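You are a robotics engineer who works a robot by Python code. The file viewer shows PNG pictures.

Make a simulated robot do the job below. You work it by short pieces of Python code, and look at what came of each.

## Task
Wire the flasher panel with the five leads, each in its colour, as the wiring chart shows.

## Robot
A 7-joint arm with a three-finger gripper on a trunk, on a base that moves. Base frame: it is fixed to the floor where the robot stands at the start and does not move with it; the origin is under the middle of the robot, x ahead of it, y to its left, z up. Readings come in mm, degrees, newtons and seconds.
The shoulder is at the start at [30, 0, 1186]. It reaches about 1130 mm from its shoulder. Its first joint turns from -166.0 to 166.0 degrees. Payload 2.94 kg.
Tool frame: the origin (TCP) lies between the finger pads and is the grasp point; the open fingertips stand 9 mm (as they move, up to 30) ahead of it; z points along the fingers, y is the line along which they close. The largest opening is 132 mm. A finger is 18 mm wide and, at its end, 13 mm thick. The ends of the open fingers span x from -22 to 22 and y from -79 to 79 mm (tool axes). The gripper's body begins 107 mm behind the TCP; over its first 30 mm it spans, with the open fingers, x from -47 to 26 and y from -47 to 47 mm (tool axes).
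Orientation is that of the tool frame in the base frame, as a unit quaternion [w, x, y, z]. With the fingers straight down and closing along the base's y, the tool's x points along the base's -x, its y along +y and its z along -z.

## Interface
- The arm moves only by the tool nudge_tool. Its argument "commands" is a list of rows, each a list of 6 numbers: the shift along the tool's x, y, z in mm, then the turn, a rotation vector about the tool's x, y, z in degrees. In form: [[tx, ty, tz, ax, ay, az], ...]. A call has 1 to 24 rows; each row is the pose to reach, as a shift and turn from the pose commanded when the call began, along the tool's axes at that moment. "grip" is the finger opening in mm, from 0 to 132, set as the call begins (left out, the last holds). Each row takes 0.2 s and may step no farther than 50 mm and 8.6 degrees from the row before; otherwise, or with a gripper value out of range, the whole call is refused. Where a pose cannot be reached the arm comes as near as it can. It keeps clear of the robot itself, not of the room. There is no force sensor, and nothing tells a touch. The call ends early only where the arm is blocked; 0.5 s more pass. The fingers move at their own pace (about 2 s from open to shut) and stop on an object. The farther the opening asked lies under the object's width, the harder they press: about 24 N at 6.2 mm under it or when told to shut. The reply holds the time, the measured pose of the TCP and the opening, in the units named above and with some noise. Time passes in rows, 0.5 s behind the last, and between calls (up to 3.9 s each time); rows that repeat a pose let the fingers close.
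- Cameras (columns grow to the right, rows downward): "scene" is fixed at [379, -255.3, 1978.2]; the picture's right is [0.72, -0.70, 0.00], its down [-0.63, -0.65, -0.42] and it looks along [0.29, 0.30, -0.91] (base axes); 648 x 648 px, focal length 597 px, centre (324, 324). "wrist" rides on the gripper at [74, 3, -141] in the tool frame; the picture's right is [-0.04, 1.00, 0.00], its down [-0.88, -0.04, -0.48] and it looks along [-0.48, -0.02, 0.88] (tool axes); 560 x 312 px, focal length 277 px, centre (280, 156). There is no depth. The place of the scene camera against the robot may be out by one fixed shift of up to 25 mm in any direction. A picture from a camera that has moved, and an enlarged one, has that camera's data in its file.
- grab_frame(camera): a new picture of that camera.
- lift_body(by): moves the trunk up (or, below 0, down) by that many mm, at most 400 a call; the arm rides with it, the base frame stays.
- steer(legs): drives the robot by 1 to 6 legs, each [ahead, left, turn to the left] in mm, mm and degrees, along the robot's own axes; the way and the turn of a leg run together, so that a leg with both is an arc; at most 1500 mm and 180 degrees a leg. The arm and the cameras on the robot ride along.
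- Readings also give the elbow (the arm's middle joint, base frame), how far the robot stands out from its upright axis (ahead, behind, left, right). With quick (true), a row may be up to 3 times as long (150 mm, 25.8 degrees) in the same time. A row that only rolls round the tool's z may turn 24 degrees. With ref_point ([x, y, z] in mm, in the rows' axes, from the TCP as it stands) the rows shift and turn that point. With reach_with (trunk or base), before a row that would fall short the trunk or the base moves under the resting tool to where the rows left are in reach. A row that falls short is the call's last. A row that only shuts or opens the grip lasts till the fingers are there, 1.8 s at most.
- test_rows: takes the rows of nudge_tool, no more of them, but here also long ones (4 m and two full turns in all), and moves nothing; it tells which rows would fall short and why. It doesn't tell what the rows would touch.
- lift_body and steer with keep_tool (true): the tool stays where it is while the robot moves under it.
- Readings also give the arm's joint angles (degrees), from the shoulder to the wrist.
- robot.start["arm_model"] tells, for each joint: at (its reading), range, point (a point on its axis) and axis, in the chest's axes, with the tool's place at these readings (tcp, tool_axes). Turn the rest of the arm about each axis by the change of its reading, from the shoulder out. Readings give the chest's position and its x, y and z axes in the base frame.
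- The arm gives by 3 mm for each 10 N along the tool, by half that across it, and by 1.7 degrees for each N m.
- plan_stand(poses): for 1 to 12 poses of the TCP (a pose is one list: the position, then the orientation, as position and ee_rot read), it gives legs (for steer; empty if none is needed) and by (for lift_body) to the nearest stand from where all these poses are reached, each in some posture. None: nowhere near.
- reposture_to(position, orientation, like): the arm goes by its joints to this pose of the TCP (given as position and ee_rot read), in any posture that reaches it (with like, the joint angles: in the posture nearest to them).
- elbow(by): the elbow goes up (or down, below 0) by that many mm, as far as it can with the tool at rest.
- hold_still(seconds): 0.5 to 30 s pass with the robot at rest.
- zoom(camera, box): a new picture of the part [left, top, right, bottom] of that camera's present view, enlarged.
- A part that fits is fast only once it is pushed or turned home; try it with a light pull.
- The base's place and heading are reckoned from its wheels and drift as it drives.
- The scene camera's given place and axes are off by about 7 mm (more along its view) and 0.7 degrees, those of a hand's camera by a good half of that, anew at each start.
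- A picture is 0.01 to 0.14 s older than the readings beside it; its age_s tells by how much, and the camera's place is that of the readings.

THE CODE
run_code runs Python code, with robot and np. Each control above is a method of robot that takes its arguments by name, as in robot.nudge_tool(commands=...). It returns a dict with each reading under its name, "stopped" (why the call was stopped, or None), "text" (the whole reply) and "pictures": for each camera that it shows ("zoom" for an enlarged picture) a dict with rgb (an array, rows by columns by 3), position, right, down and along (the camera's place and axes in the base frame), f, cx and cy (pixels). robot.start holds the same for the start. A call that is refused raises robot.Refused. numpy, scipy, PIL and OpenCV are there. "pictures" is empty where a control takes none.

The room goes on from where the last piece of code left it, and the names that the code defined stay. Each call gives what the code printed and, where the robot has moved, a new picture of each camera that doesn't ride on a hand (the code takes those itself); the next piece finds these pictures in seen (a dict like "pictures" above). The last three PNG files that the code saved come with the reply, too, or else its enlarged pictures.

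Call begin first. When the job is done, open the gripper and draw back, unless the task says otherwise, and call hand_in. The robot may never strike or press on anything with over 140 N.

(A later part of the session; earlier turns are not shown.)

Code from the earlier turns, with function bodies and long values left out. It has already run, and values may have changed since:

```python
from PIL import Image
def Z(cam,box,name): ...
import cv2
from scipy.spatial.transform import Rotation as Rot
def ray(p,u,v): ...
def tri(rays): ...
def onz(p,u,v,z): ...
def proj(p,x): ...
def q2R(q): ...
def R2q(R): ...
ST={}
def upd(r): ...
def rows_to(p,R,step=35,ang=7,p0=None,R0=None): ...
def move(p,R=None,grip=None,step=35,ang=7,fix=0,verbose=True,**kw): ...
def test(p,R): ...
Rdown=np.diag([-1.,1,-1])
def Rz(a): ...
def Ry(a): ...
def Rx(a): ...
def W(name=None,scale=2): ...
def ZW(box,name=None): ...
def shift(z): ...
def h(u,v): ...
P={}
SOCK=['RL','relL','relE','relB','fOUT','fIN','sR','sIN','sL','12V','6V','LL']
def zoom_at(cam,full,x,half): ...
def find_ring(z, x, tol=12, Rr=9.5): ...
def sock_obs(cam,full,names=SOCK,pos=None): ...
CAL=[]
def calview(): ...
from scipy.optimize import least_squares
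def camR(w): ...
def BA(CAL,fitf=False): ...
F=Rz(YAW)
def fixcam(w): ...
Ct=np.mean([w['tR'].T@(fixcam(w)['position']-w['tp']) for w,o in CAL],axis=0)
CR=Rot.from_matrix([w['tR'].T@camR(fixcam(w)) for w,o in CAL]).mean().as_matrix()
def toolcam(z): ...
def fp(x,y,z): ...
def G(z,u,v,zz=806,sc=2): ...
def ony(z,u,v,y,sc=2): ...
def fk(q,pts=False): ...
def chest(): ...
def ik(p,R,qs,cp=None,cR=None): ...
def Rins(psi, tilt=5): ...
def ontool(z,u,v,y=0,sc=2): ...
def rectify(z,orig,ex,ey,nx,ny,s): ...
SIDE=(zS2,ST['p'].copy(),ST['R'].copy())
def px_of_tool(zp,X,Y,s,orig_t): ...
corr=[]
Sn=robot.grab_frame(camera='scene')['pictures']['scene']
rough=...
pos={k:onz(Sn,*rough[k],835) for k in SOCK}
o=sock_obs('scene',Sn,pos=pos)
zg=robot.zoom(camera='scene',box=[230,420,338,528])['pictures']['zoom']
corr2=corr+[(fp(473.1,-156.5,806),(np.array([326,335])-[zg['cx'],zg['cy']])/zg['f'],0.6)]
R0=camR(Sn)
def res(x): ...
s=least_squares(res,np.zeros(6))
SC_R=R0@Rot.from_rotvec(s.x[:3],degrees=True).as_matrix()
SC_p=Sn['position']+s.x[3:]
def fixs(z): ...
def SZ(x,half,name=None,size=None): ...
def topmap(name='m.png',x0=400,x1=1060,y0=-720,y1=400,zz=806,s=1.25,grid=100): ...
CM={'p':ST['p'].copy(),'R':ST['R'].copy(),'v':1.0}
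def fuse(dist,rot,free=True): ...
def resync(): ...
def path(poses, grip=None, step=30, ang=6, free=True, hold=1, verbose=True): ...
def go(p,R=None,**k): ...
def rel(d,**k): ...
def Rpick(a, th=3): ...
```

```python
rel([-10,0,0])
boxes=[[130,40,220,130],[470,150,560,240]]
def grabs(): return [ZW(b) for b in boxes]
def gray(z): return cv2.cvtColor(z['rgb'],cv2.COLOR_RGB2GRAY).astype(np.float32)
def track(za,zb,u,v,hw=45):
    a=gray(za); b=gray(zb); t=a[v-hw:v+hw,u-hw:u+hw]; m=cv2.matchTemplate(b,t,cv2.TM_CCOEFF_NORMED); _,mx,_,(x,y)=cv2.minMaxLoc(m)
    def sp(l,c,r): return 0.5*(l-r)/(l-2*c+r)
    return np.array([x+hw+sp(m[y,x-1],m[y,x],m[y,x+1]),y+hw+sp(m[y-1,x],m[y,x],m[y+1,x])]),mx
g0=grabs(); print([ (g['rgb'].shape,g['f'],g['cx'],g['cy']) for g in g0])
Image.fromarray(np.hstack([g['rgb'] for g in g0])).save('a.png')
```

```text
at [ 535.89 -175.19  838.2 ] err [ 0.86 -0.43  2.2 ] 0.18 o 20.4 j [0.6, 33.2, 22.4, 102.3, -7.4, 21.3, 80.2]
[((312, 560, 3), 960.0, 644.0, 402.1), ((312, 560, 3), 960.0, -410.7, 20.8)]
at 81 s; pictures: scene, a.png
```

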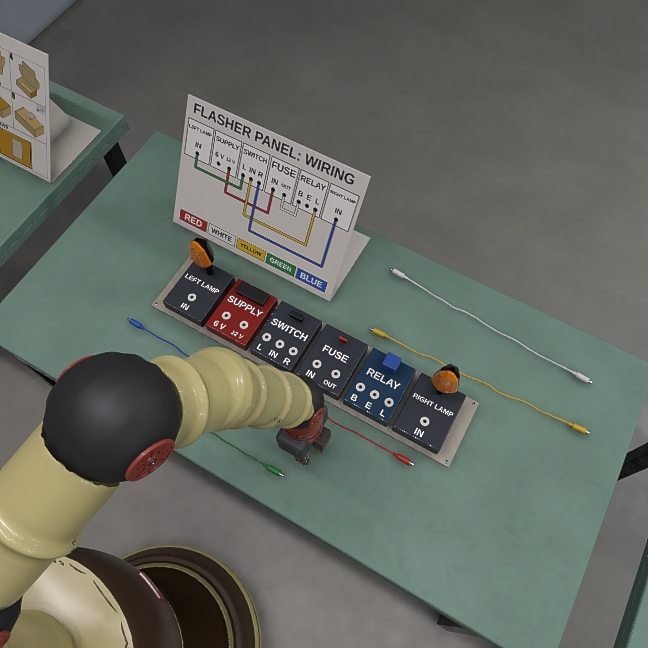

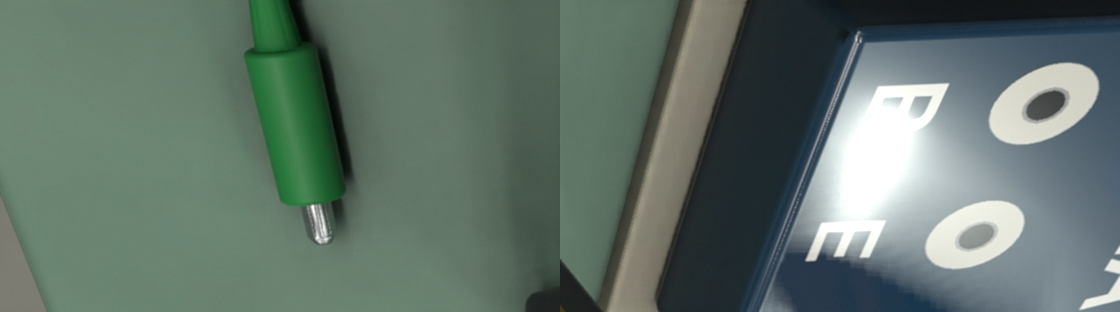

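```python
def feat(g):
    a,m1=track(g0[0],g[0],312,205,42); b,m2=track(g0[1],g[1],415,235,55)
    return (a-[g[0]['cx'],g[0]['cy']])/g[0]['f'],(b-[g[1]['cx'],g[1]['cy']])/g[1]['f']
f0=feat(g0); c0=fixcam(g0[0]); Rc=camR(c0)
Xs=[]
for nn,zz in zip(f0,(806,835.4)):
    d=Rc@np.r_[nn,1]; Xs.append(c0['position']+d*(zz-c0['position'][2])/d[2])
def dcam(g):
    ff=feat(g)
    def res(x): return np.concatenate([(lambda q:q[:2]/q[2]-nn)(Rc.T@(X-c0['position']-x)) for X,nn in zip(Xs,ff)])*960
    return F.T@least_squares(res,np.zeros(3)).x
prev=0; zc=CM['p'][2]; slow=0
for i in range(11):
    rel([0,0,-1],free=False,verbose=False,hold=3); d=dcam(grabs()); print(round(CM['p'][2],1),ST['p'][2],d,ST['o'])
    if (zc-CM['p'][2])+d[2]>2.0: break
```

```text
835.6 836.0 [-0.39 -0.69 -2.2 ] 20.4
834.6 833.9 [-0.2  -0.81 -3.77] 20.4
833.6 831.9 [-1.3  -0.47 -5.4 ] 20.4
832.6 832.2 [-0.6  -1.41 -5.89] 20.4
831.6 830.5 [-0.34 -1.33 -6.78] 20.4
Traceback (most recent call last):
  File "code21", line 15, in <module>
    rel([0,0,-1],free=False,verbose=False,hold=3); d=dcam(grabs()); print(round(CM['p'][2],1),ST['p'][2],d,ST['o'])
                                                     ~~~~^^^^^^^^^
  File "code21", line 10, in dcam
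    ff=feat(g)
  File "code21", line 3, in feat
    a,m1=track(g0[0],g[0],312,205,42); b,m2=track(g0[1],g[1],415,235,55)
                                            ~~~~~^^^^^^^^^^^^^^^^^^^^^^^
  File "code20", line 9, in track
    return np.array([x+hw+sp(m[y,x-1],m[y,x],m[y,x+1]),y+hw+sp(m[y-1,x],m[y,x],m[y+1,x])]),mx
                                                                               ~^^^^^^^
IndexError: index 203 is out of bounds for axis 0 with size 203
at 87 s; pictures: scene, 279_zoom.png, 281_zoom.png, 282_zoom.png
```

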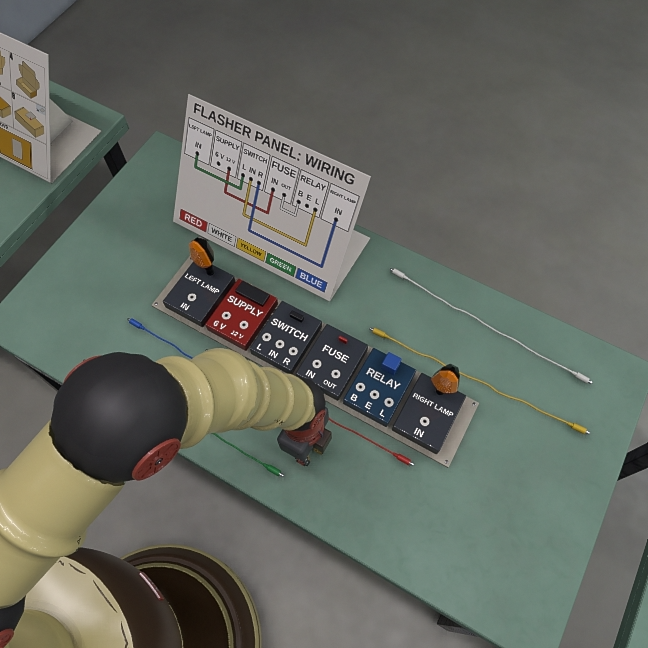

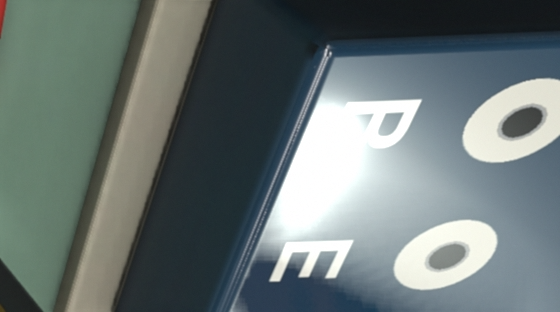

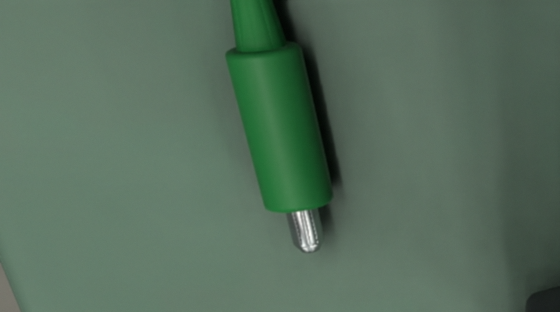

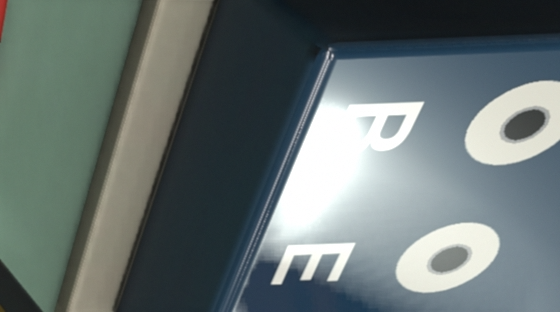

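```python
boxes=[[130,40,220,130],[470,165,560,255]]
d=dcam(grabs()); print(round(CM['p'][2],1),ST['p'][2],d); hist=[d[2]]
for i in range(5):
    rel([0,0,-1],free=False,verbose=False,hold=3); g=grabs(); d=dcam(g); print(round(CM['p'][2],1),ST['p'][2],g[0]['position'][2],d,ST['o'],Rot.from_matrix(CM['R'].T@ST['R']).as_rotvec(degrees=True)); hist.append(d[2])
    if len(hist)>2 and hist[-3]-hist[-1]<0.8: break
w=W('a.png')
```

```text
830.6 828.5 [-0.07 -1.34 -7.6 ]
829.6 828.4 966.7 [-0.01 -1.26 -7.52] 20.4 [0.08 0.08 0.06]
828.6 828.4 965.9 [-0.04 -1.27 -7.38] 20.4 [-0.1   0.21  0.23]
at 88 s; pictures: scene, a.png
```

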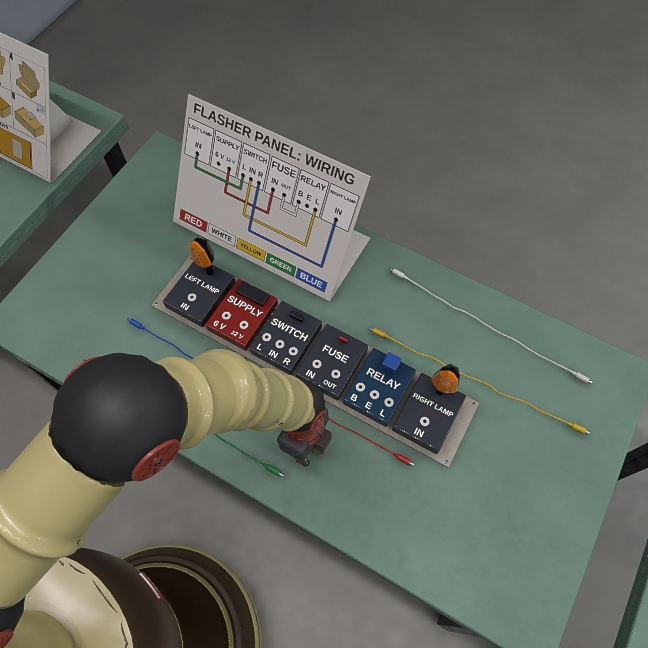

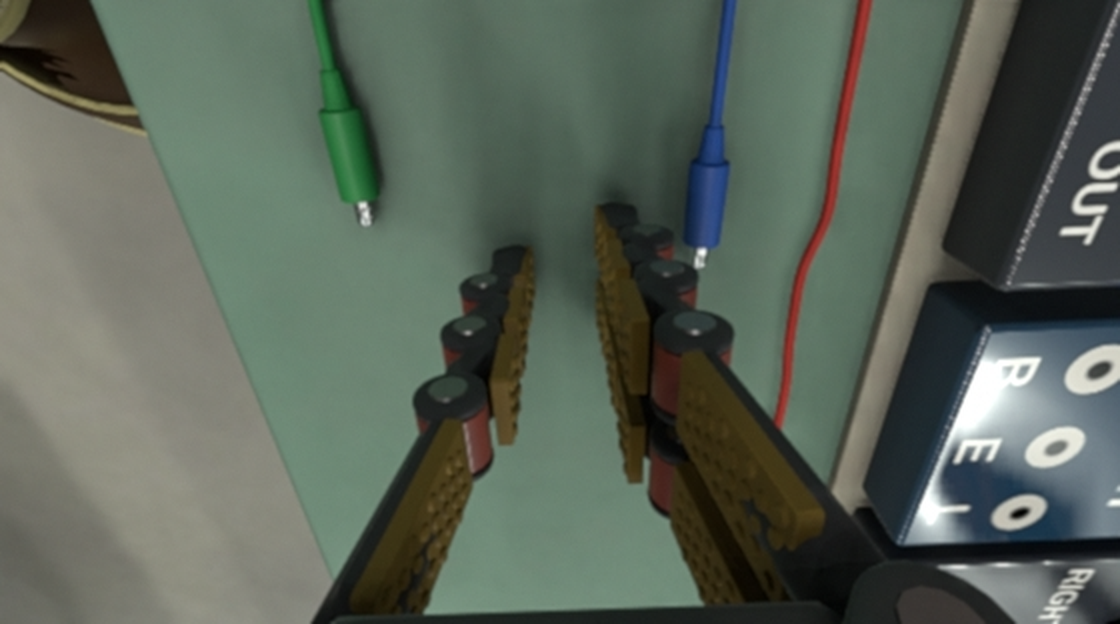

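```python
def pose_fix(w,o):
    # w: corrected wrist picture, o: socket observations -> shift of camera (base axes) and small turn
    Rc=camR(w)
    def res(x):
        R=Rot.from_rotvec(x[3:],degrees=True).as_matrix()@Rc; out=[]
        for k,(uv,_) in o.items():
            q=R.T@(P[k]-w['position']-x[:3]); out+=list((q[:2]/q[2]-uv)*277/0.1)
        return np.r_[out,x[:3]/1.0,x[3:]/0.08]
    s=least_squares(res,np.zeros(6),loss='soft_l1'); return s.x,s.cost
w=fixcam(W()); o=sock_obs('wrist',w); x,c=pose_fix(w,o); print(o.keys(),x,c,'TCP by sockets',F.T@(w['position']+x[:3]-camR(w)@CR.T@Ct))
rel([0,0,130])
def jpath(p1,R1,qseed,n=14,lift=0):
    qa=np.array(ST['r']['joint angles']); qb,e=ik(p1,R1,qseed); assert e<1,(qb,e)
    cp,cR=chest(); p0,R0=CM['p'],CM['R']
    Ea=Rot.from_matrix(R0@(cR@fk(qa)[1]).T).as_rotvec(); out=[]
    for i in range(1,n+1):
        t=i/n; R=Rot.from_rotvec(Ea*(1-t)).as_matrix()@cR@fk(qa+(qb-qa)*t)[1]
        if i==n: R=R1
        out.append((p0+(np.array(p1)-p0)*t+np.array([0,0,lift*np.sin(np.pi*t)]),R))
    return out,qb
def testpath(poses):
    rows=[[float(x) for x in np.r_[CM['R'].T@(p-CM['p']),Rot.from_matrix(CM['R'].T@R).as_rotvec(degrees=True)]] for p,R in poses]
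    return robot.test_rows(commands=rows)['text']
R=Rins(25,3); p=P['fIN']+[0,0,120]-R[:,2]*60
ps,qb=jpath(p,R,[0,50,15,110,125,80,0]); print(qb); print(testpath(ps))
for p_,R_ in ps[::2]: print(F.T@p_,F.T@R_[:,2],F.T@R_[:,0])
```

```text
dict_keys(['relL', 'relE']) [ 0.87  0.4   0.78 -0.01 -0.03  0.03] 0.8433640752135534 TCP by sockets [ 535.05 -176.1   830.11]
at [ 536.56 -176.84  956.7 ] err [ 1.28 -1.96 -1.91] 0.32 o 20.4 j [0.7, 22.0, 18.1, 105.9, -4.9, 33.2, 77.4]
[ 16.19  51.48  15.   113.97 122.59  87.37  -0.4 ]
every row is in reach
[ 543.3  -172.33  957.8 ] [-0.08  0.07 -0.99] [0.06 1.   0.07]
[ 558.2  -165.47  957.9 ] [-0.16  0.34 -0.93] [0.19 0.93 0.31]
[ 573.1  -158.62  957.99] [-0.12  0.61 -0.79] [0.31 0.77 0.55]
[ 588.   -151.76  958.09] [ 0.05  0.79 -0.6 ] [0.39 0.54 0.75]
[ 602.9  -144.9   958.18] [ 0.29  0.86 -0.41] [0.37 0.29 0.88]
[ 617.8  -138.04  958.28] [ 0.57  0.79 -0.24] [0.27 0.09 0.96]
[ 632.7  -131.18  958.38] [ 0.81  0.57 -0.1 ] [0.12 0.01 0.99]
at 90 s; pictures: scene, 295_zoom.png, 296_zoom.png
```

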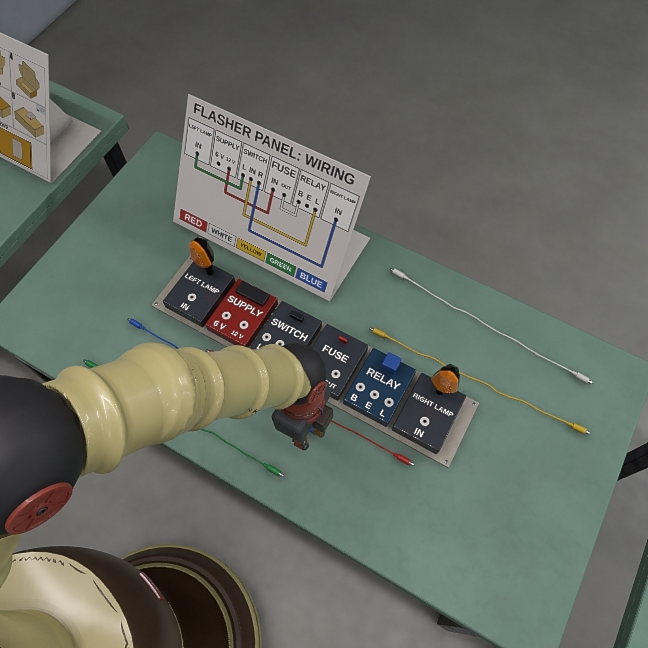

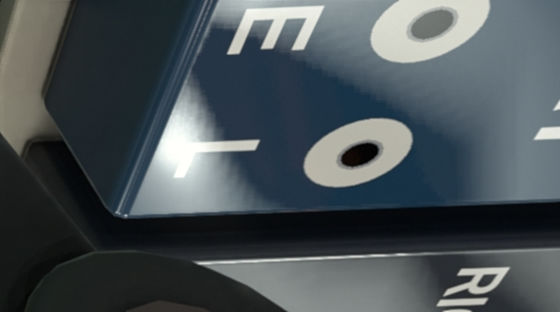

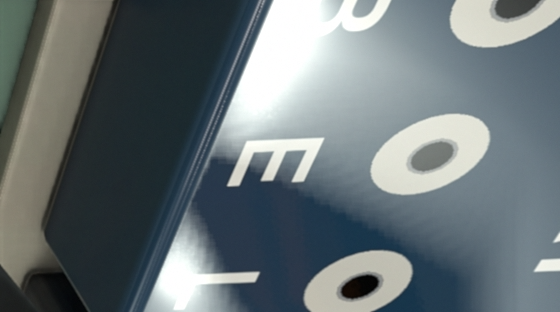

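```python
path(ps,grip=40)
calview(); w=W('a.png')
go(P['fIN']+[0,0,60]-R[:,2]*70,R); calview(); w=W('b.png')
```

```text
at [ 638.64 -127.41  958.2 ] err [-1.51  0.34 -0.22] 0.2 o 40.5 j [16.1, 41.2, 34.7, 102.1, 122.6, 86.0, 1.6]
{'fIN': np.float64(18.0), '12V': np.float64(19.9), '6V': np.float64(20.6), 'LL': np.float64(21.7)}
at [ 630.82 -131.38  900.  ] err [-0.28  0.59  1.05] 0.36 o 40.5 j [17.2, 48.6, 36.5, 96.2, 121.6, 87.9, -1.7]
{'relL': np.float64(23.1), 'relE': np.float64(21.1), 'fIN': np.float64(18.0), 'sL': np.float64(19.0), '12V': np.float64(19.7), '6V': np.float64(20.4), 'LL': np.float64(21.8)}
at 100 s; pictures: scene, a.png, b.png
```

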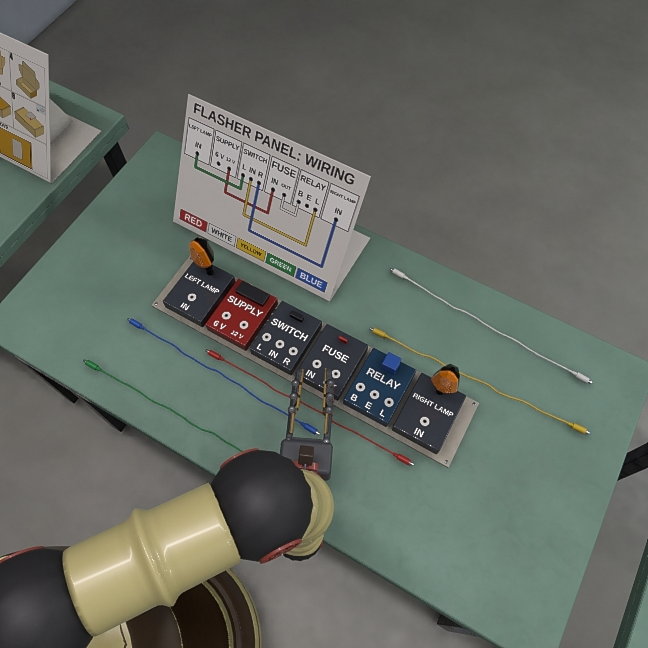

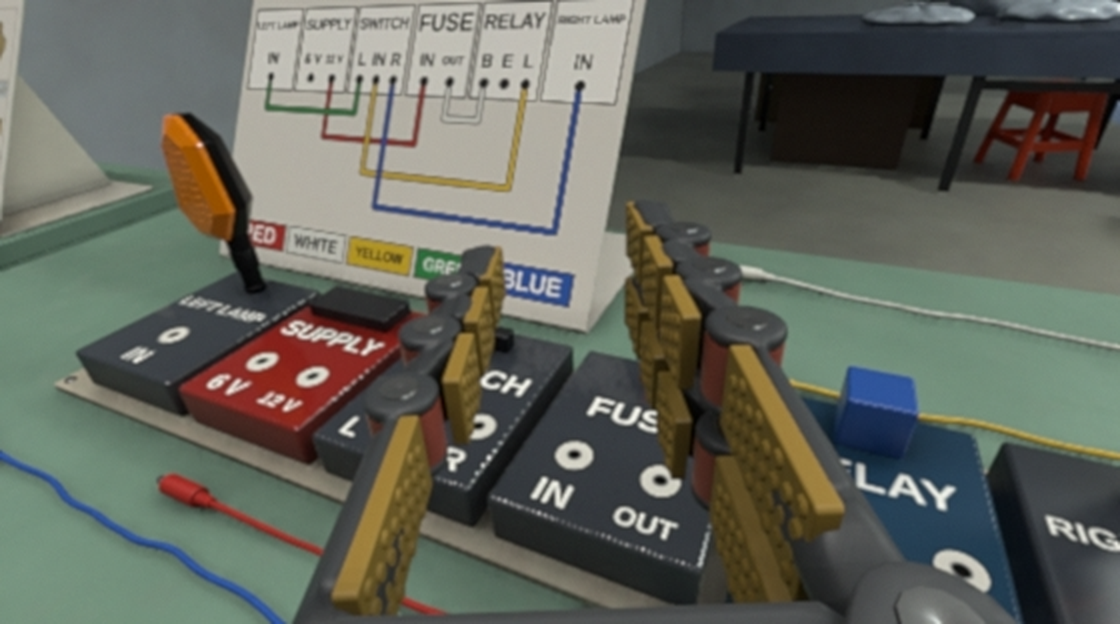

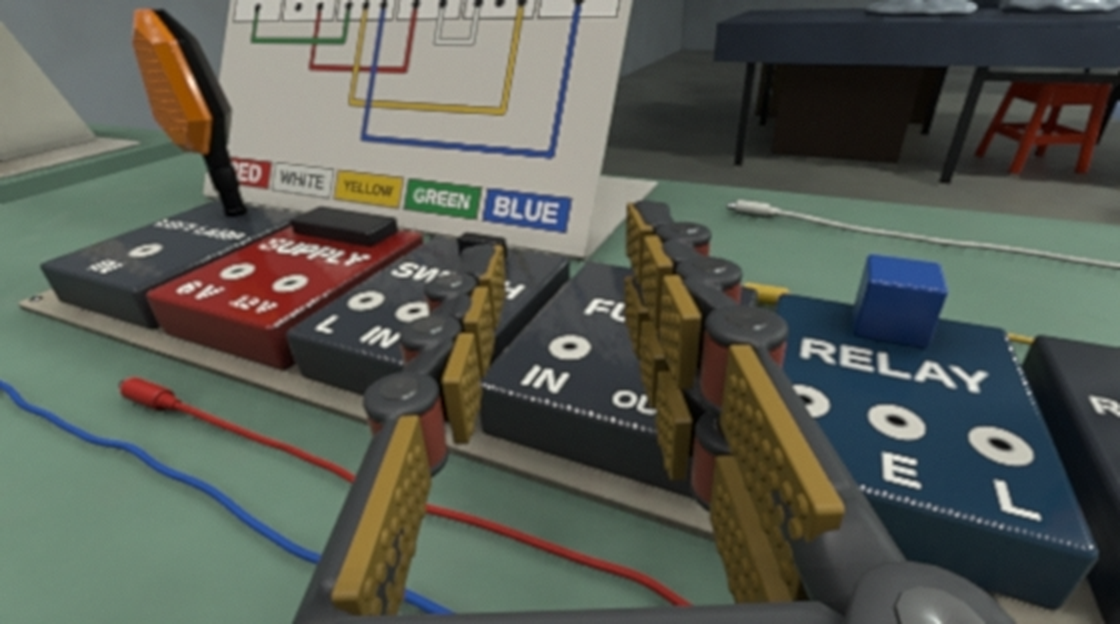

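```python
R=Rins(25,3); go(P['sIN']+[0,0,50]-R[:,2]*40,R,grip=80); calview()
R=Rins(20,3); go(P['fOUT']+[0,0,50]-R[:,2]*40,R); calview()
R=Rins(5,3); go(P['relE']+[0,0,50]-R[:,2]*40,R); calview()
R=Rins(5,3); go(P['relE']+[0,0,100]-R[:,2]*90,R); calview()
s=BA(CAL,False); print(s.cost,len(s.fun),s.x[:6]); print((F.T@s.x[8:44].reshape(12,3).T).T); print(s.x[44:].reshape(-1,6))
cov=np.linalg.inv(s.jac.T@s.jac); print(np.sqrt(np.diag(cov))[:11]); w=W('a.png')
```

```text
at [658.46 -30.38 887.6 ] err [0.23 1.09 0.29] 0.34 o 80.2 j [3.2, 49.0, 38.5, 96.5, 135.6, 90.0, -3.3]
{'fOUT': np.float64(22.0), 'sR': np.float64(17.9), 'sIN': np.float64(17.8), 'sL': np.float64(18.0), '6V': np.float64(19.4), 'LL': np.float64(21.1)}
at [ 656.94 -160.44  885.1 ] err [ 0.03 -0.53 -2.33] 0.23 o 80.2 j [16.7, 50.8, 36.5, 92.1, 127.1, 87.1, 0.4]
{'fOUT': np.float64(17.6), 'fIN': np.float64(18.1), 'sIN': np.float64(19.5), 'sL': np.float64(20.3), '12V': np.float64(21.4), '6V': np.float64(22.3)}
at [ 657.55 -238.84  885.7 ] err [ 2.86 -1.27 -1.76] 0.37 o 80.2 j [19.0, 50.2, 37.5, 92.6, 139.6, 87.6, -0.4]
{'RL': np.float64(17.1), 'relL': np.float64(18.0), 'relE': np.float64(17.8), 'relB': np.float64(18.0), 'fIN': np.float64(20.3), 'sR': np.float64(22.2), 'sIN': np.float64(23.5)}
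at [ 602.89 -240.21  940.6 ] err [-2.06  1.7   0.52] 0.2 o 80.2 j [23.7, 42.0, 39.5, 101.7, 135.1, 89.5, -2.5]
{'relL': np.float64(18.0), 'relE': np.float64(17.9), 'relB': np.float64(18.0), 'sR': np.float64(20.8), 'sIN': np.float64(21.6), 'sL': np.float64(22.5), '12V': np.float64(24.0)}
181.12716990306632 340 [ 0.44  0.39  0.2  -2.72  0.31 -1.76]
[[ 693.6  -343.01  836.27]
 [ 694.05 -265.59  835.2 ]
 [ 694.16 -233.75  835.12]
 [ 694.23 -201.9   835.08]
 [ 694.35 -145.98  835.04]
 [ 694.48 -102.18  834.97]
 [ 694.54  -46.27  834.97]
 [ 694.57  -14.32  835.  ]
 [ 694.6    17.64  834.98]
 [ 694.66   73.69  835.  ]
 [ 694.66  117.6   835.  ]
 [ 694.66  205.46  835.14]]
[[-0.36  0.03 -0.5   0.07  0.14 -0.03]
 [ 0.08  0.36  0.69 -0.05 -0.06 -0.  ]
 [ 0.35  0.61  0.32  0.08 -0.04 -0.01]
 [ 0.47 -0.16  0.01  0.   -0.03  0.04]
 [-0.39  0.27 -0.74  0.    0.04 -0.04]
 [ 0.47 -0.21 -0.25 -0.06 -0.03  0.07]
 [ 0.13 -0.35  0.26 -0.05 -0.03 -0.03]
 [ 0.06 -0.1  -0.31  0.08  0.03 -0.01]
 [-1.85  0.33  0.09 -0.01  0.05 -0.03]
 [ 0.33  0.07 -0.22 -0.   -0.02  0.02]
 [-0.05  0.08 -1.09 -0.01  0.03 -0.07]
 [ 0.61 -0.7  -0.21 -0.15 -0.03 -0.04]
 [-0.58  0.5   0.83 -0.01 -0.02 -0.08]
 [-0.28 -0.07  0.73  0.04 -0.01  0.  ]
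 [ 0.12 -0.48 -0.11  0.17  0.03  0.19]
 [-0.12 -0.21  0.44 -0.01 -0.02  0.03]]
[0.08 0.05 0.13 0.33 0.44 0.86 0.   0.   0.82 0.74 0.98]
at 108 s; pictures: scene, a.png
```

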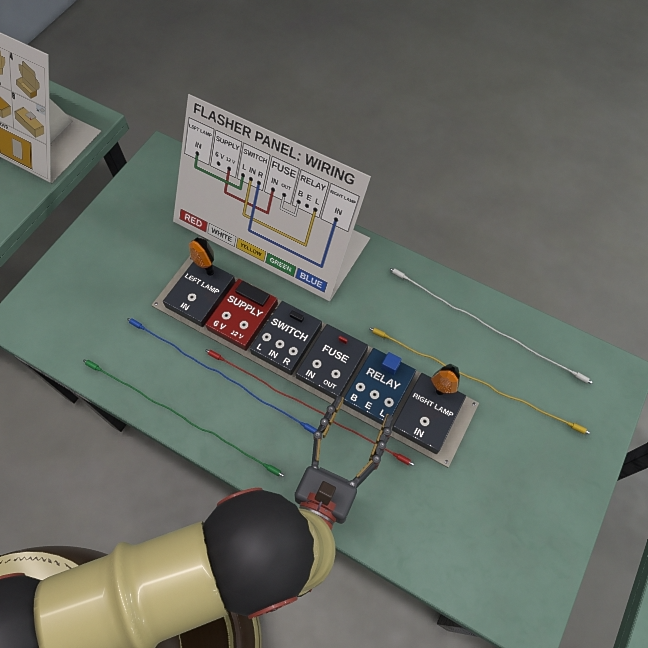

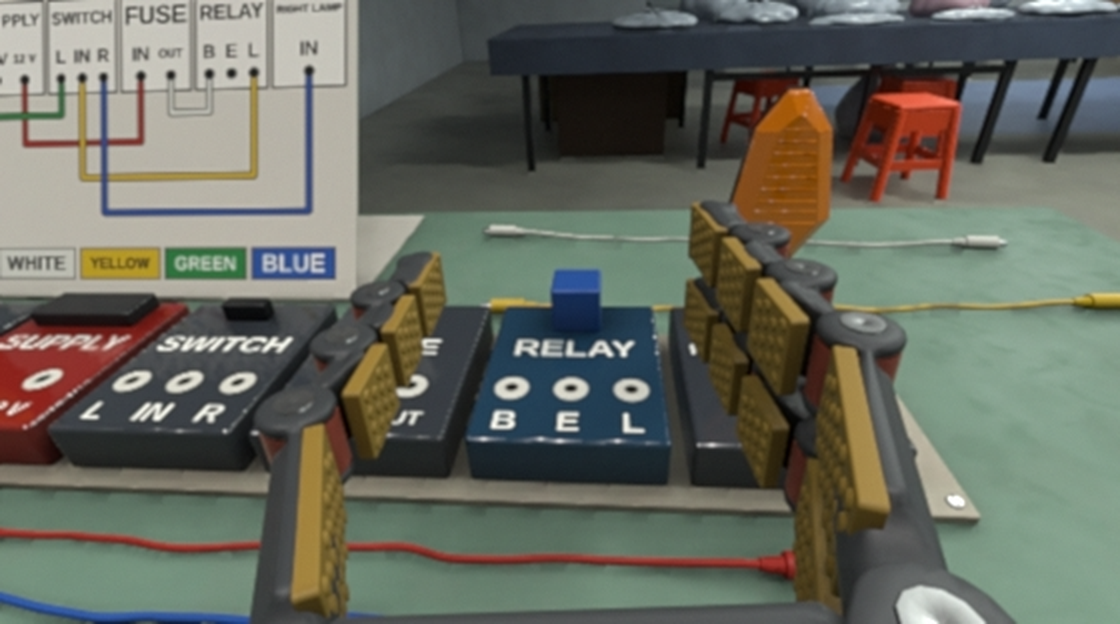

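```python
del CAL[14][1]['RL']
s=BA(CAL,False); print(s.cost,len(s.fun),s.x[:6]); print((F.T@s.x[8:44].reshape(12,3).T).T)
HE_R=Rot.from_rotvec(s.x[:3],degrees=True).as_matrix(); HE_t=s.x[3:6].copy()
for i,k in enumerate(SOCK): P[k]=s.x[8+3*i:11+3*i].copy()
Ct=np.mean([w['tR'].T@(fixcam(w)['position']-w['tp']) for w,o in CAL],axis=0)
CR=Rot.from_matrix([w['tR'].T@camR(fixcam(w)) for w,o in CAL]).mean().as_matrix(); print(Ct,Rot.from_matrix(CR).as_rotvec(degrees=True))
ZT=799.1; ZP=ZT+6
R=Rpick(-90,3); p=fp(616,-322,950)
ps,qb=jpath(p,R,[10,30,15,100,0,30,70]); print(qb); print(testpath(ps))
path(ps,grip=26)
go(fp(616,-324,868),R); upd(robot.hold_still(seconds=0.5))
w=fixcam(W('a.png')); z=fixcam(zoom_at('wrist',w,fp(616,-338,ZP),35)); Image.fromarray(z['rgb']).resize((1120,624),Image.LANCZOS).save('b.png')
```

```text
14.440468249137496 338 [ 0.5   0.43  0.11 -2.97  0.6  -2.05]
[[ 694.52 -343.59  835.05]
 [ 694.58 -265.82  834.9 ]
 [ 694.6  -233.89  834.86]
 [ 694.59 -201.96  834.85]
 [ 694.59 -145.95  834.82]
 [ 694.62 -102.09  834.78]
 [ 694.61  -46.12  834.75]
 [ 694.62  -14.14  834.73]
 [ 694.59   17.85  834.72]
 [ 694.61   73.97  834.68]
 [ 694.58  117.95  834.62]
 [ 694.56  206.06  834.6 ]]
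[  74.22    0.12 -142.51] [-21.9  -22.13  90.47]
[10.79 38.23 15.   83.43 -3.99 41.94 65.91]
every row is in reach
at [ 616.64 -318.89  948.8 ] err [ 0.64  3.11 -1.2 ] 0.14 o 25.7 j [10.7, 36.1, 17.9, 82.4, -4.1, 41.8, 66.2]
at [ 614.92 -322.66  870.6 ] err [-1.08  1.34  2.6 ] 0.14 o 25.7 j [11.0, 42.2, 20.5, 79.9, -4.6, 35.6, 66.7]
at 117 s; pictures: scene, a.png, b.png
```

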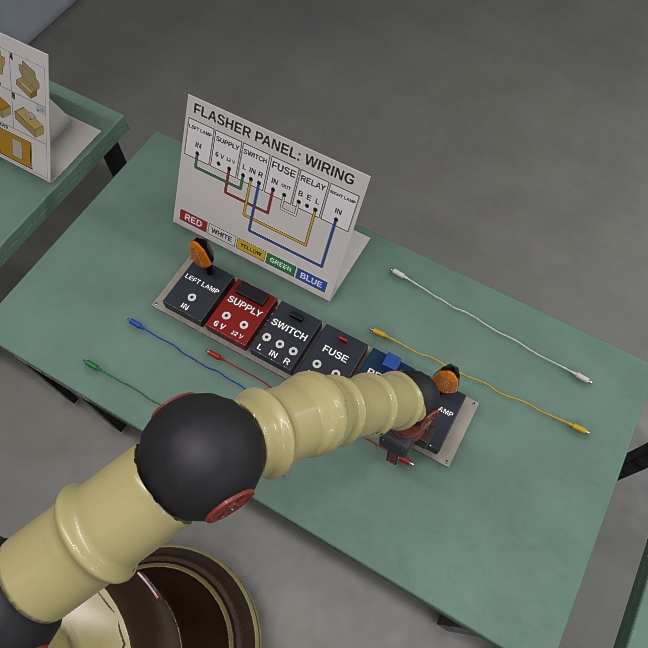

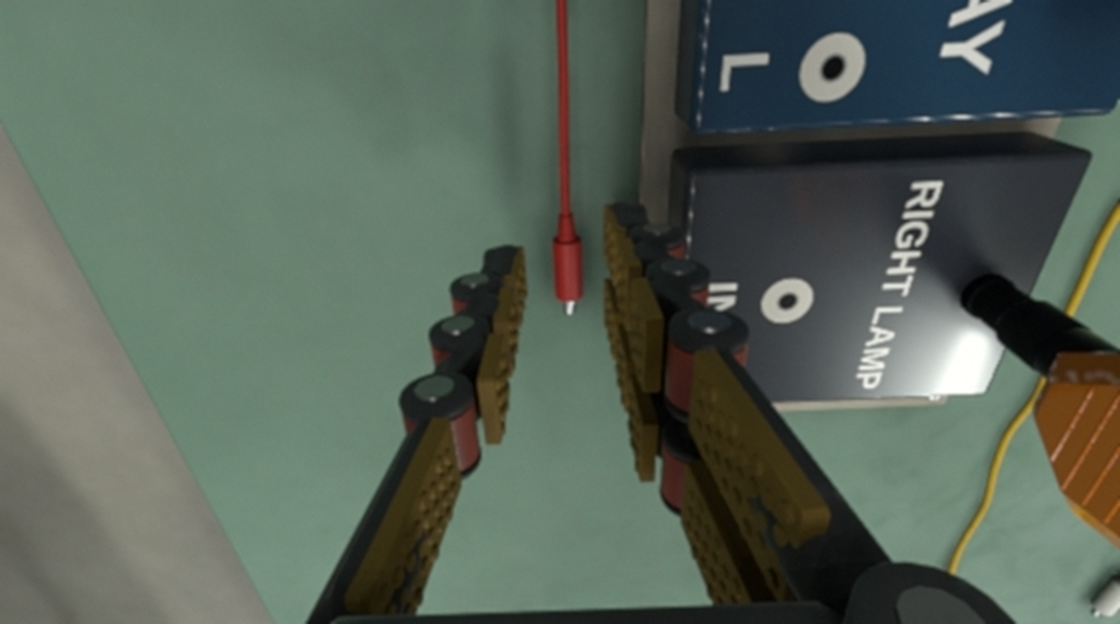

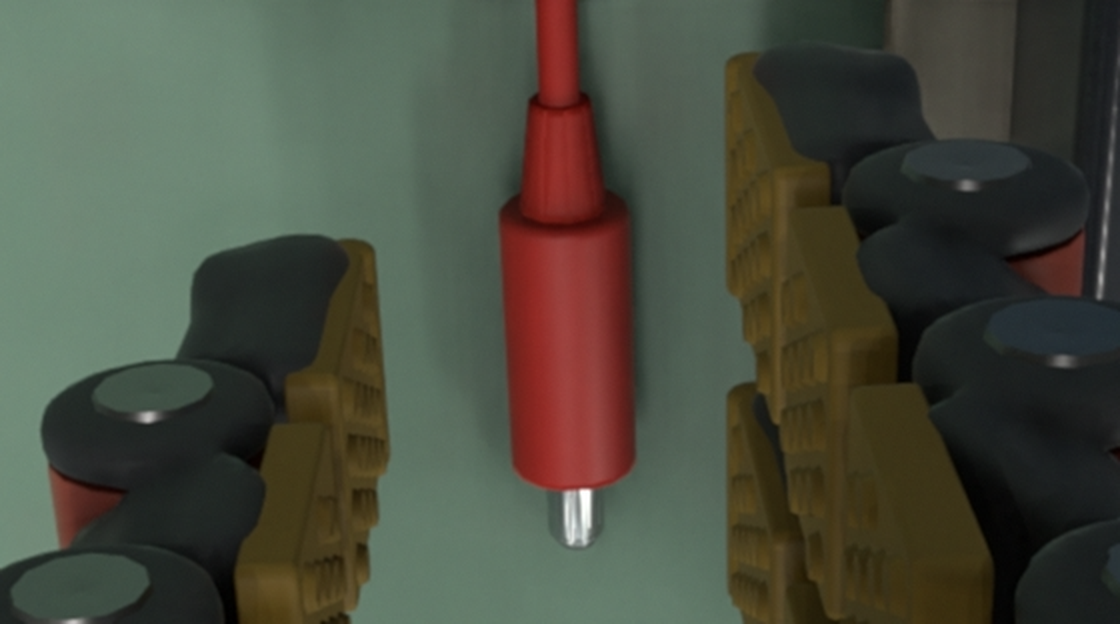

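```python
from scipy.ndimage import map_coordinates, gaussian_filter
from scipy.spatial import ConvexHull
RB,LB=6.0,26.0
def score(rgb,col):
    f=rgb.astype(np.float32)+6; r,g,b=f[...,0],f[...,1],f[...,2]
    if col=='red': s=(r-g)/(r+g)
    elif col=='blue': s=(b-g)/(b+g)
    elif col=='green': s=(g-r)/(g+r)
    elif col=='yellow': s=(r-b)/(r+b)*0.5+(r+g)/1000
    else: s=(r+b)/(2*g)*1.5+(r+b)/600
    return gaussian_filter(s,0.8)
def pj(z,X):
    r=X-z['position']; d=r@z['along']; return np.stack([z['cx']+z['f']*(r@z['right'])/d,z['cy']+z['f']*(r@z['down'])/d],-1)
def basis(z,S,a):
    v=S-a*13-z['position']; e1=np.cross(a,v); e1/=np.linalg.norm(e1); e2=np.cross(e1,a); return e1,e2   # e2 points away from the camera
def circ(S,a,e1,e2,t,r,an): return S+a*t+r*(np.cos(an)[:,None]*e1+np.sin(an)[:,None]*e2)
def outline(z,S,a,rb=RB,lb=LB):
    e1,e2=basis(z,S,a); v=S-a*13-z['position']; dist=np.linalg.norm(v-(v@a)*a); k=-np.arcsin(rb/dist)
    pts=[];nrm=[];tag=[]
    for sgn,an in ((1,k),(-1,np.pi-k)):
        for t in np.linspace(-lb+2,-2,14):
            X=circ(S,a,e1,e2,t,rb,np.array([an]))[0]; pts.append(X); nrm.append(X+sgn*e1*0.1); tag.append(0)
    behind=(v@a)>0
    for t,sg,side,rng in ((0,1,-1 if behind else 1,(35,145)),(-lb,-1,1 if behind else -1,None)):
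        ans=np.radians(np.linspace(30,150,17) if rng else np.r_[np.linspace(18,38,4),np.linspace(142,162,4)])*side
        for X in circ(S,a,e1,e2,t,rb-0.15,ans): pts.append(X); nrm.append(X+sg*a*0.1); tag.append(1 if rng else 2)
    p=pj(z,np.array(pts)); n=pj(z,np.array(nrm))-p; n/=np.linalg.norm(n,axis=1)[:,None]
    return p,n,np.array(tag)
def draw_plug(im,z,S,a,sc=2,colr=(255,255,0)):
    e1,e2=basis(z,S,a); an=np.linspace(0,2*np.pi,60)
    parts=[[(0,RB),(-LB,RB)],[(-LB,4),(-LB-10,2.6)],[(0,2.9),(6.4,2.9),(8,2.4),(9,1.3),(9.3,0.1)]]
    for pr in parts:
        q=np.vstack([pj(z,circ(S,a,e1,e2,t,r,an)) for t,r in pr]); hh=q[ConvexHull(q).vertices]
        cv2.polylines(im,[np.round((hh*sc-0.5)*16).astype(np.int32)],True,colr,1,cv2.LINE_AA,4)
def fit_plug(z,col,mk,x0,prior,name=None,use=(0,1,2),rads=(22,10,5,3,3)):
    sc=score(z['rgb'],col); x=np.array(x0,float); H,Wd=sc.shape
    for rad in rads:
        p,n,tag=outline(z,*mk(x)); ts=np.arange(-rad-1,rad+1.01,0.25)
        q=p[:,None,:]+n[:,None,:]*ts[None,:,None]-0.5
        pr=map_coordinates(sc,[q[...,1],q[...,0]],order=1,mode='nearest'); g=pr[:,:-6]-pr[:,6:]; tt=(ts[:-6]+ts[6:])/2
        j=g.argmax(1); st=g.max(1); tg=p+n*tt[j][:,None]; ok=(st>0.25*np.percentile(st,70))&np.isin(tag,use)
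        def res(xx):
            pp,_,_=outline(z,*mk(xx)); return np.r_[(((pp-tg)*n).sum(1)/0.5)[ok],(xx-x0)/prior]
        s=least_squares(res,x,loss='cauchy'); x=s.x
    if name:
        im=np.array(Image.fromarray(z['rgb']).resize((Wd*2,H*2),Image.LANCZOS)); draw_plug(im,z,*mk(x)[:2])
        for t_,o_ in zip(tg,ok):
            if o_: cv2.circle(im,(int(t_[0]*2),int(t_[1]*2)),1,(0,255,255),-1)
        Image.fromarray(im).save(name)
    return x,np.median(np.abs(s.fun[:ok.sum()]))*0.5,int(ok.sum())
def adir(a): return F@np.array([np.cos(np.radians(a)),np.sin(np.radians(a)),0])
def cmdcam(z):
    z=dict(z); z['position']=CM['p']+CM['R']@Ct; z['right'],z['down'],z['along']=(CM['R']@CR).T; return z
zc=cmdcam(z)
x,e,n=fit_plug(zc,'red',lambda x:(fp(x[0],x[1],ZP),adir(x[2]),x[3],x[4]),[616,-352,-90,6,26],np.array([20,20,20,1,2]),'a.png'); print(x,e,n, CM['p'][2],z['position']-zc['position'])
o=sock_obs('wrist',w); x_,c=pose_fix(w,o); print(o.keys(),x_,c,'TCP by sockets',F.T@(w['position']+x_[:3]-camR(w)@CR.T@Ct),F.T@CM['p'])
```

```text
[ 616.9  -355.23  -89.86    5.8    25.44] 0.16845221969574517 53 868.9768651705087 [-0.68  1.76 -0.75]
dict_keys(['RL', 'relL']) [-0.47 -0.51  0.88  0.    0.   -0.06] 0.9324170381985222 TCP by sockets [ 614.91 -322.28  869.29] [ 615.59 -323.5   868.98]
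at 117 s; pictures: a.png
```

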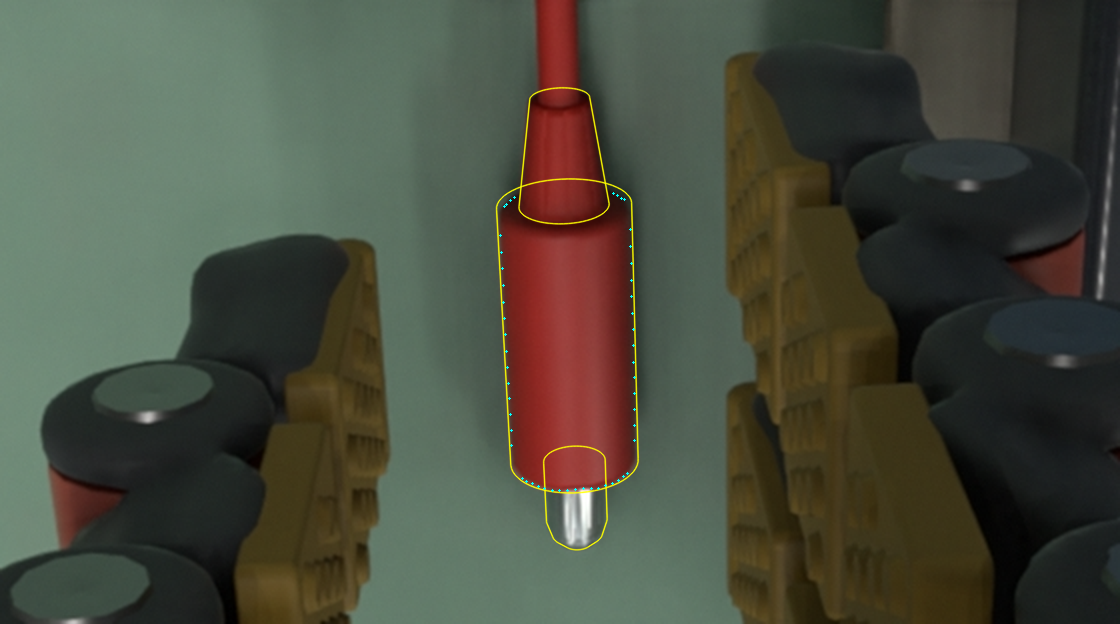

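```python
XS=-27.0
def grasp_pose(S,a,zt,th=3):
    R=Rpick(a,th); # TCP such that shoulder is at tool x=XS when at grasp height 830.3
    zs=((830.3-ZP)+XS*R[2,0])/(-R[2,2]); p=S-R@[XS,0,zs]; p[2]=zt; return p,R
def locate(col,x0,name=None,half=33,rads=(22,10,5,3,3),use=(0,1,2)):
    w=cmdcam(dict(rgb=np.zeros((312,560,3)),f=276.9,cx=280.,cy=156.)); z=cmdcam(zoom_at('wrist',w,fp(x0[0],x0[1],ZP)-adir(x0[2])*13,half))
    x,e,n=fit_plug(z,col,lambda x:(fp(x[0],x[1],ZP),adir(x[2]),x[3],x[4]),[*x0[:3],5.85,25.5],np.array([20,20,20,.3,.6]),name,rads=rads,use=use)
    S=fp(x[0],x[1],ZP); print(col,x,round(e,2),n,'in tool',CM['R'].T@(S-CM['p']),CM['R'].T@adir(x[2])); return x
go(*grasp_pose(fp(x[0],x[1],ZP),x[2],845),grip=22,hold=3)
x=locate('red',x)
go(*grasp_pose(fp(x[0],x[1],ZP),x[2],834),hold=3)
x=locate('red',x)
go(*grasp_pose(fp(x[0],x[1],ZP),x[2],830.6),hold=3)
x=locate('red',x,'a.png')
w=fixcam(W());o=sock_obs('wrist',w); x_,c=pose_fix(w,o); print(o.keys(),x_,c,'TCP by sockets',F.T@(w['position']+x_[:3]-camR(w)@CR.T@Ct),F.T@CM['p']); w=W('b.png')
```

```text
at [ 618.07 -326.49  844.5 ] err [ 1.24  0.38 -0.5 ] 0.45 o 22.0 j [11.4, 44.9, 20.8, 78.0, -4.0, 34.5, 65.3]
red [ 616.69 -354.04  -90.14    5.79   25.48] 0.22 53 in tool [-25.21  -0.65  41.09] [-1.   -0.01  0.05]
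at [ 617.44 -325.79  834.  ] err [ 0.68 -0.11  0.  ] 0.47 o 22.0 j [11.2, 45.7, 21.3, 77.7, -4.7, 33.3, 66.6]
red [ 615.92 -354.49  -90.02    5.81   25.6 ] 0.26 53 in tool [-27.22  -1.01  30.38] [-1.    0.    0.05]
at [ 616.31 -326.09  830.7 ] err [0.38 0.04 0.1 ] 0.53 o 22.0 j [11.1, 46.1, 21.3, 77.4, -5.4, 33.5, 67.3]
red [ 616.12 -354.22  -90.24    5.84   25.49] 0.25 53 in tool [-26.65   0.15  27.03] [-1.   -0.    0.05]
dict_keys(['RL', 'relL']) [-0.74  0.68 -0.16  0.04  0.02 -0.07] 1.0971475399343438 TCP by sockets [ 616.13 -326.12  830.85] [ 616.01 -326.12  830.62]
at 120 s; pictures: scene, a.png, b.png
```

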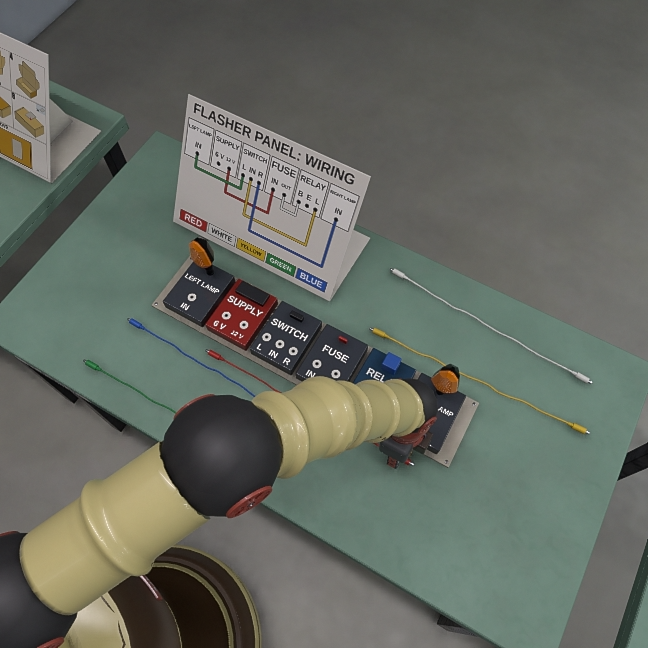

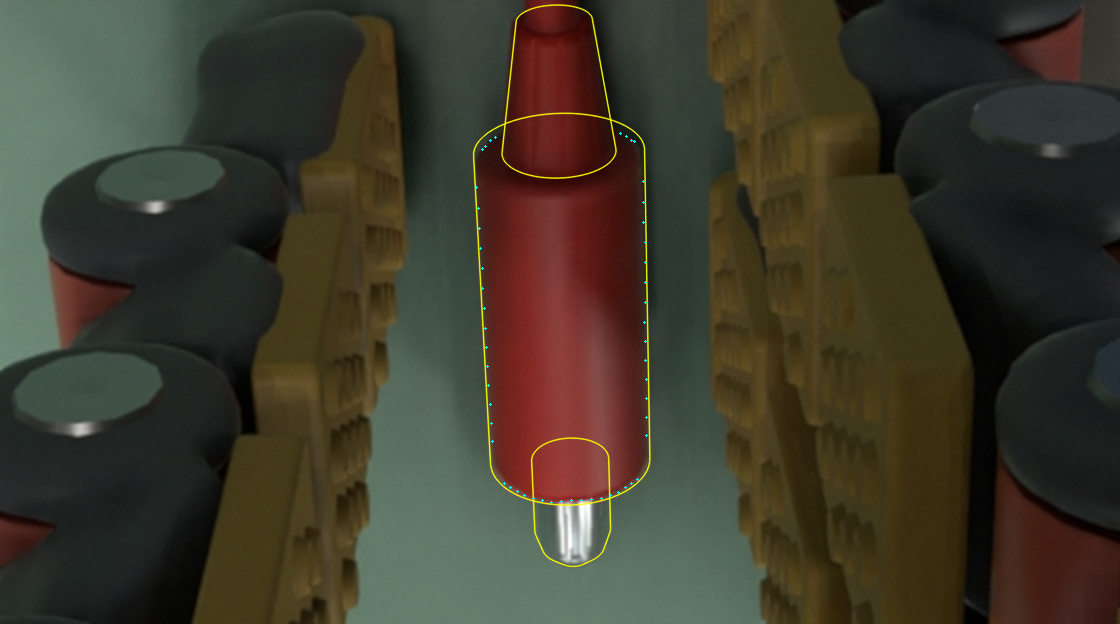

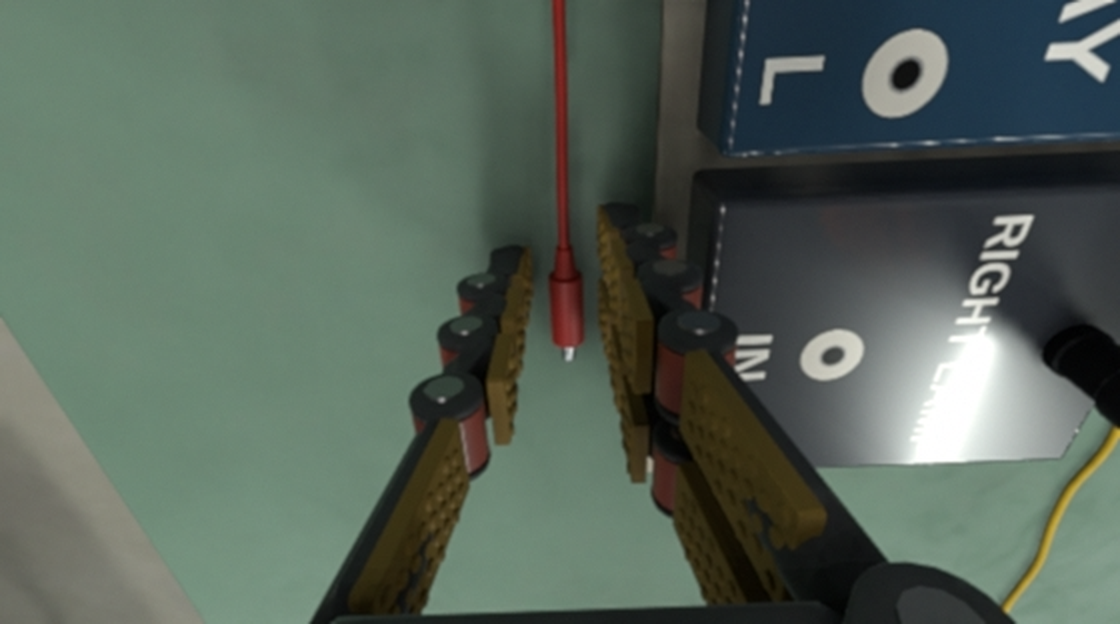

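```python
rel([0,0,-0.7],hold=3,free=False)
x=locate('red',x)
def grip(g,hold=6,**k): return path([(CM['p'],CM['R'])],grip=g,hold=hold,free=False,**k)
HBOX=[225,108,343,192]
grip(6); z=ZW(HBOX); Image.fromarray(z['rgb']).resize((1120,624),Image.LANCZOS).save('a.png')
rel([0,0,20],step=10); z=ZW(HBOX); Image.fromarray(z['rgb']).resize((1120,624),Image.LANCZOS).save('b.png')
```

```text
at [ 615.34 -326.95  829.9 ] err [-0.68 -0.83 -0.02] 0.09 o 22.0 j [11.1, 46.1, 21.3, 77.4, -5.4, 33.4, 67.2]
red [ 616.45 -354.11  -90.06    5.83   25.5 ] 0.24 53 in tool [-26.59   0.48  26.32] [-1.   -0.    0.05]
at [ 616.1  -327.17  829.9 ] err [ 0.09 -1.05 -0.02] 0.39 o 11.9 j [11.1, 46.3, 21.3, 77.2, -5.3, 33.7, 67.2]
at [ 616.83 -327.18  849.8 ] err [ 0.82 -1.05 -0.12] 0.27 o 11.9 j [11.1, 44.5, 20.9, 78.1, -5.2, 35.1, 67.0]
at 124 s; pictures: scene, a.png, b.png
```

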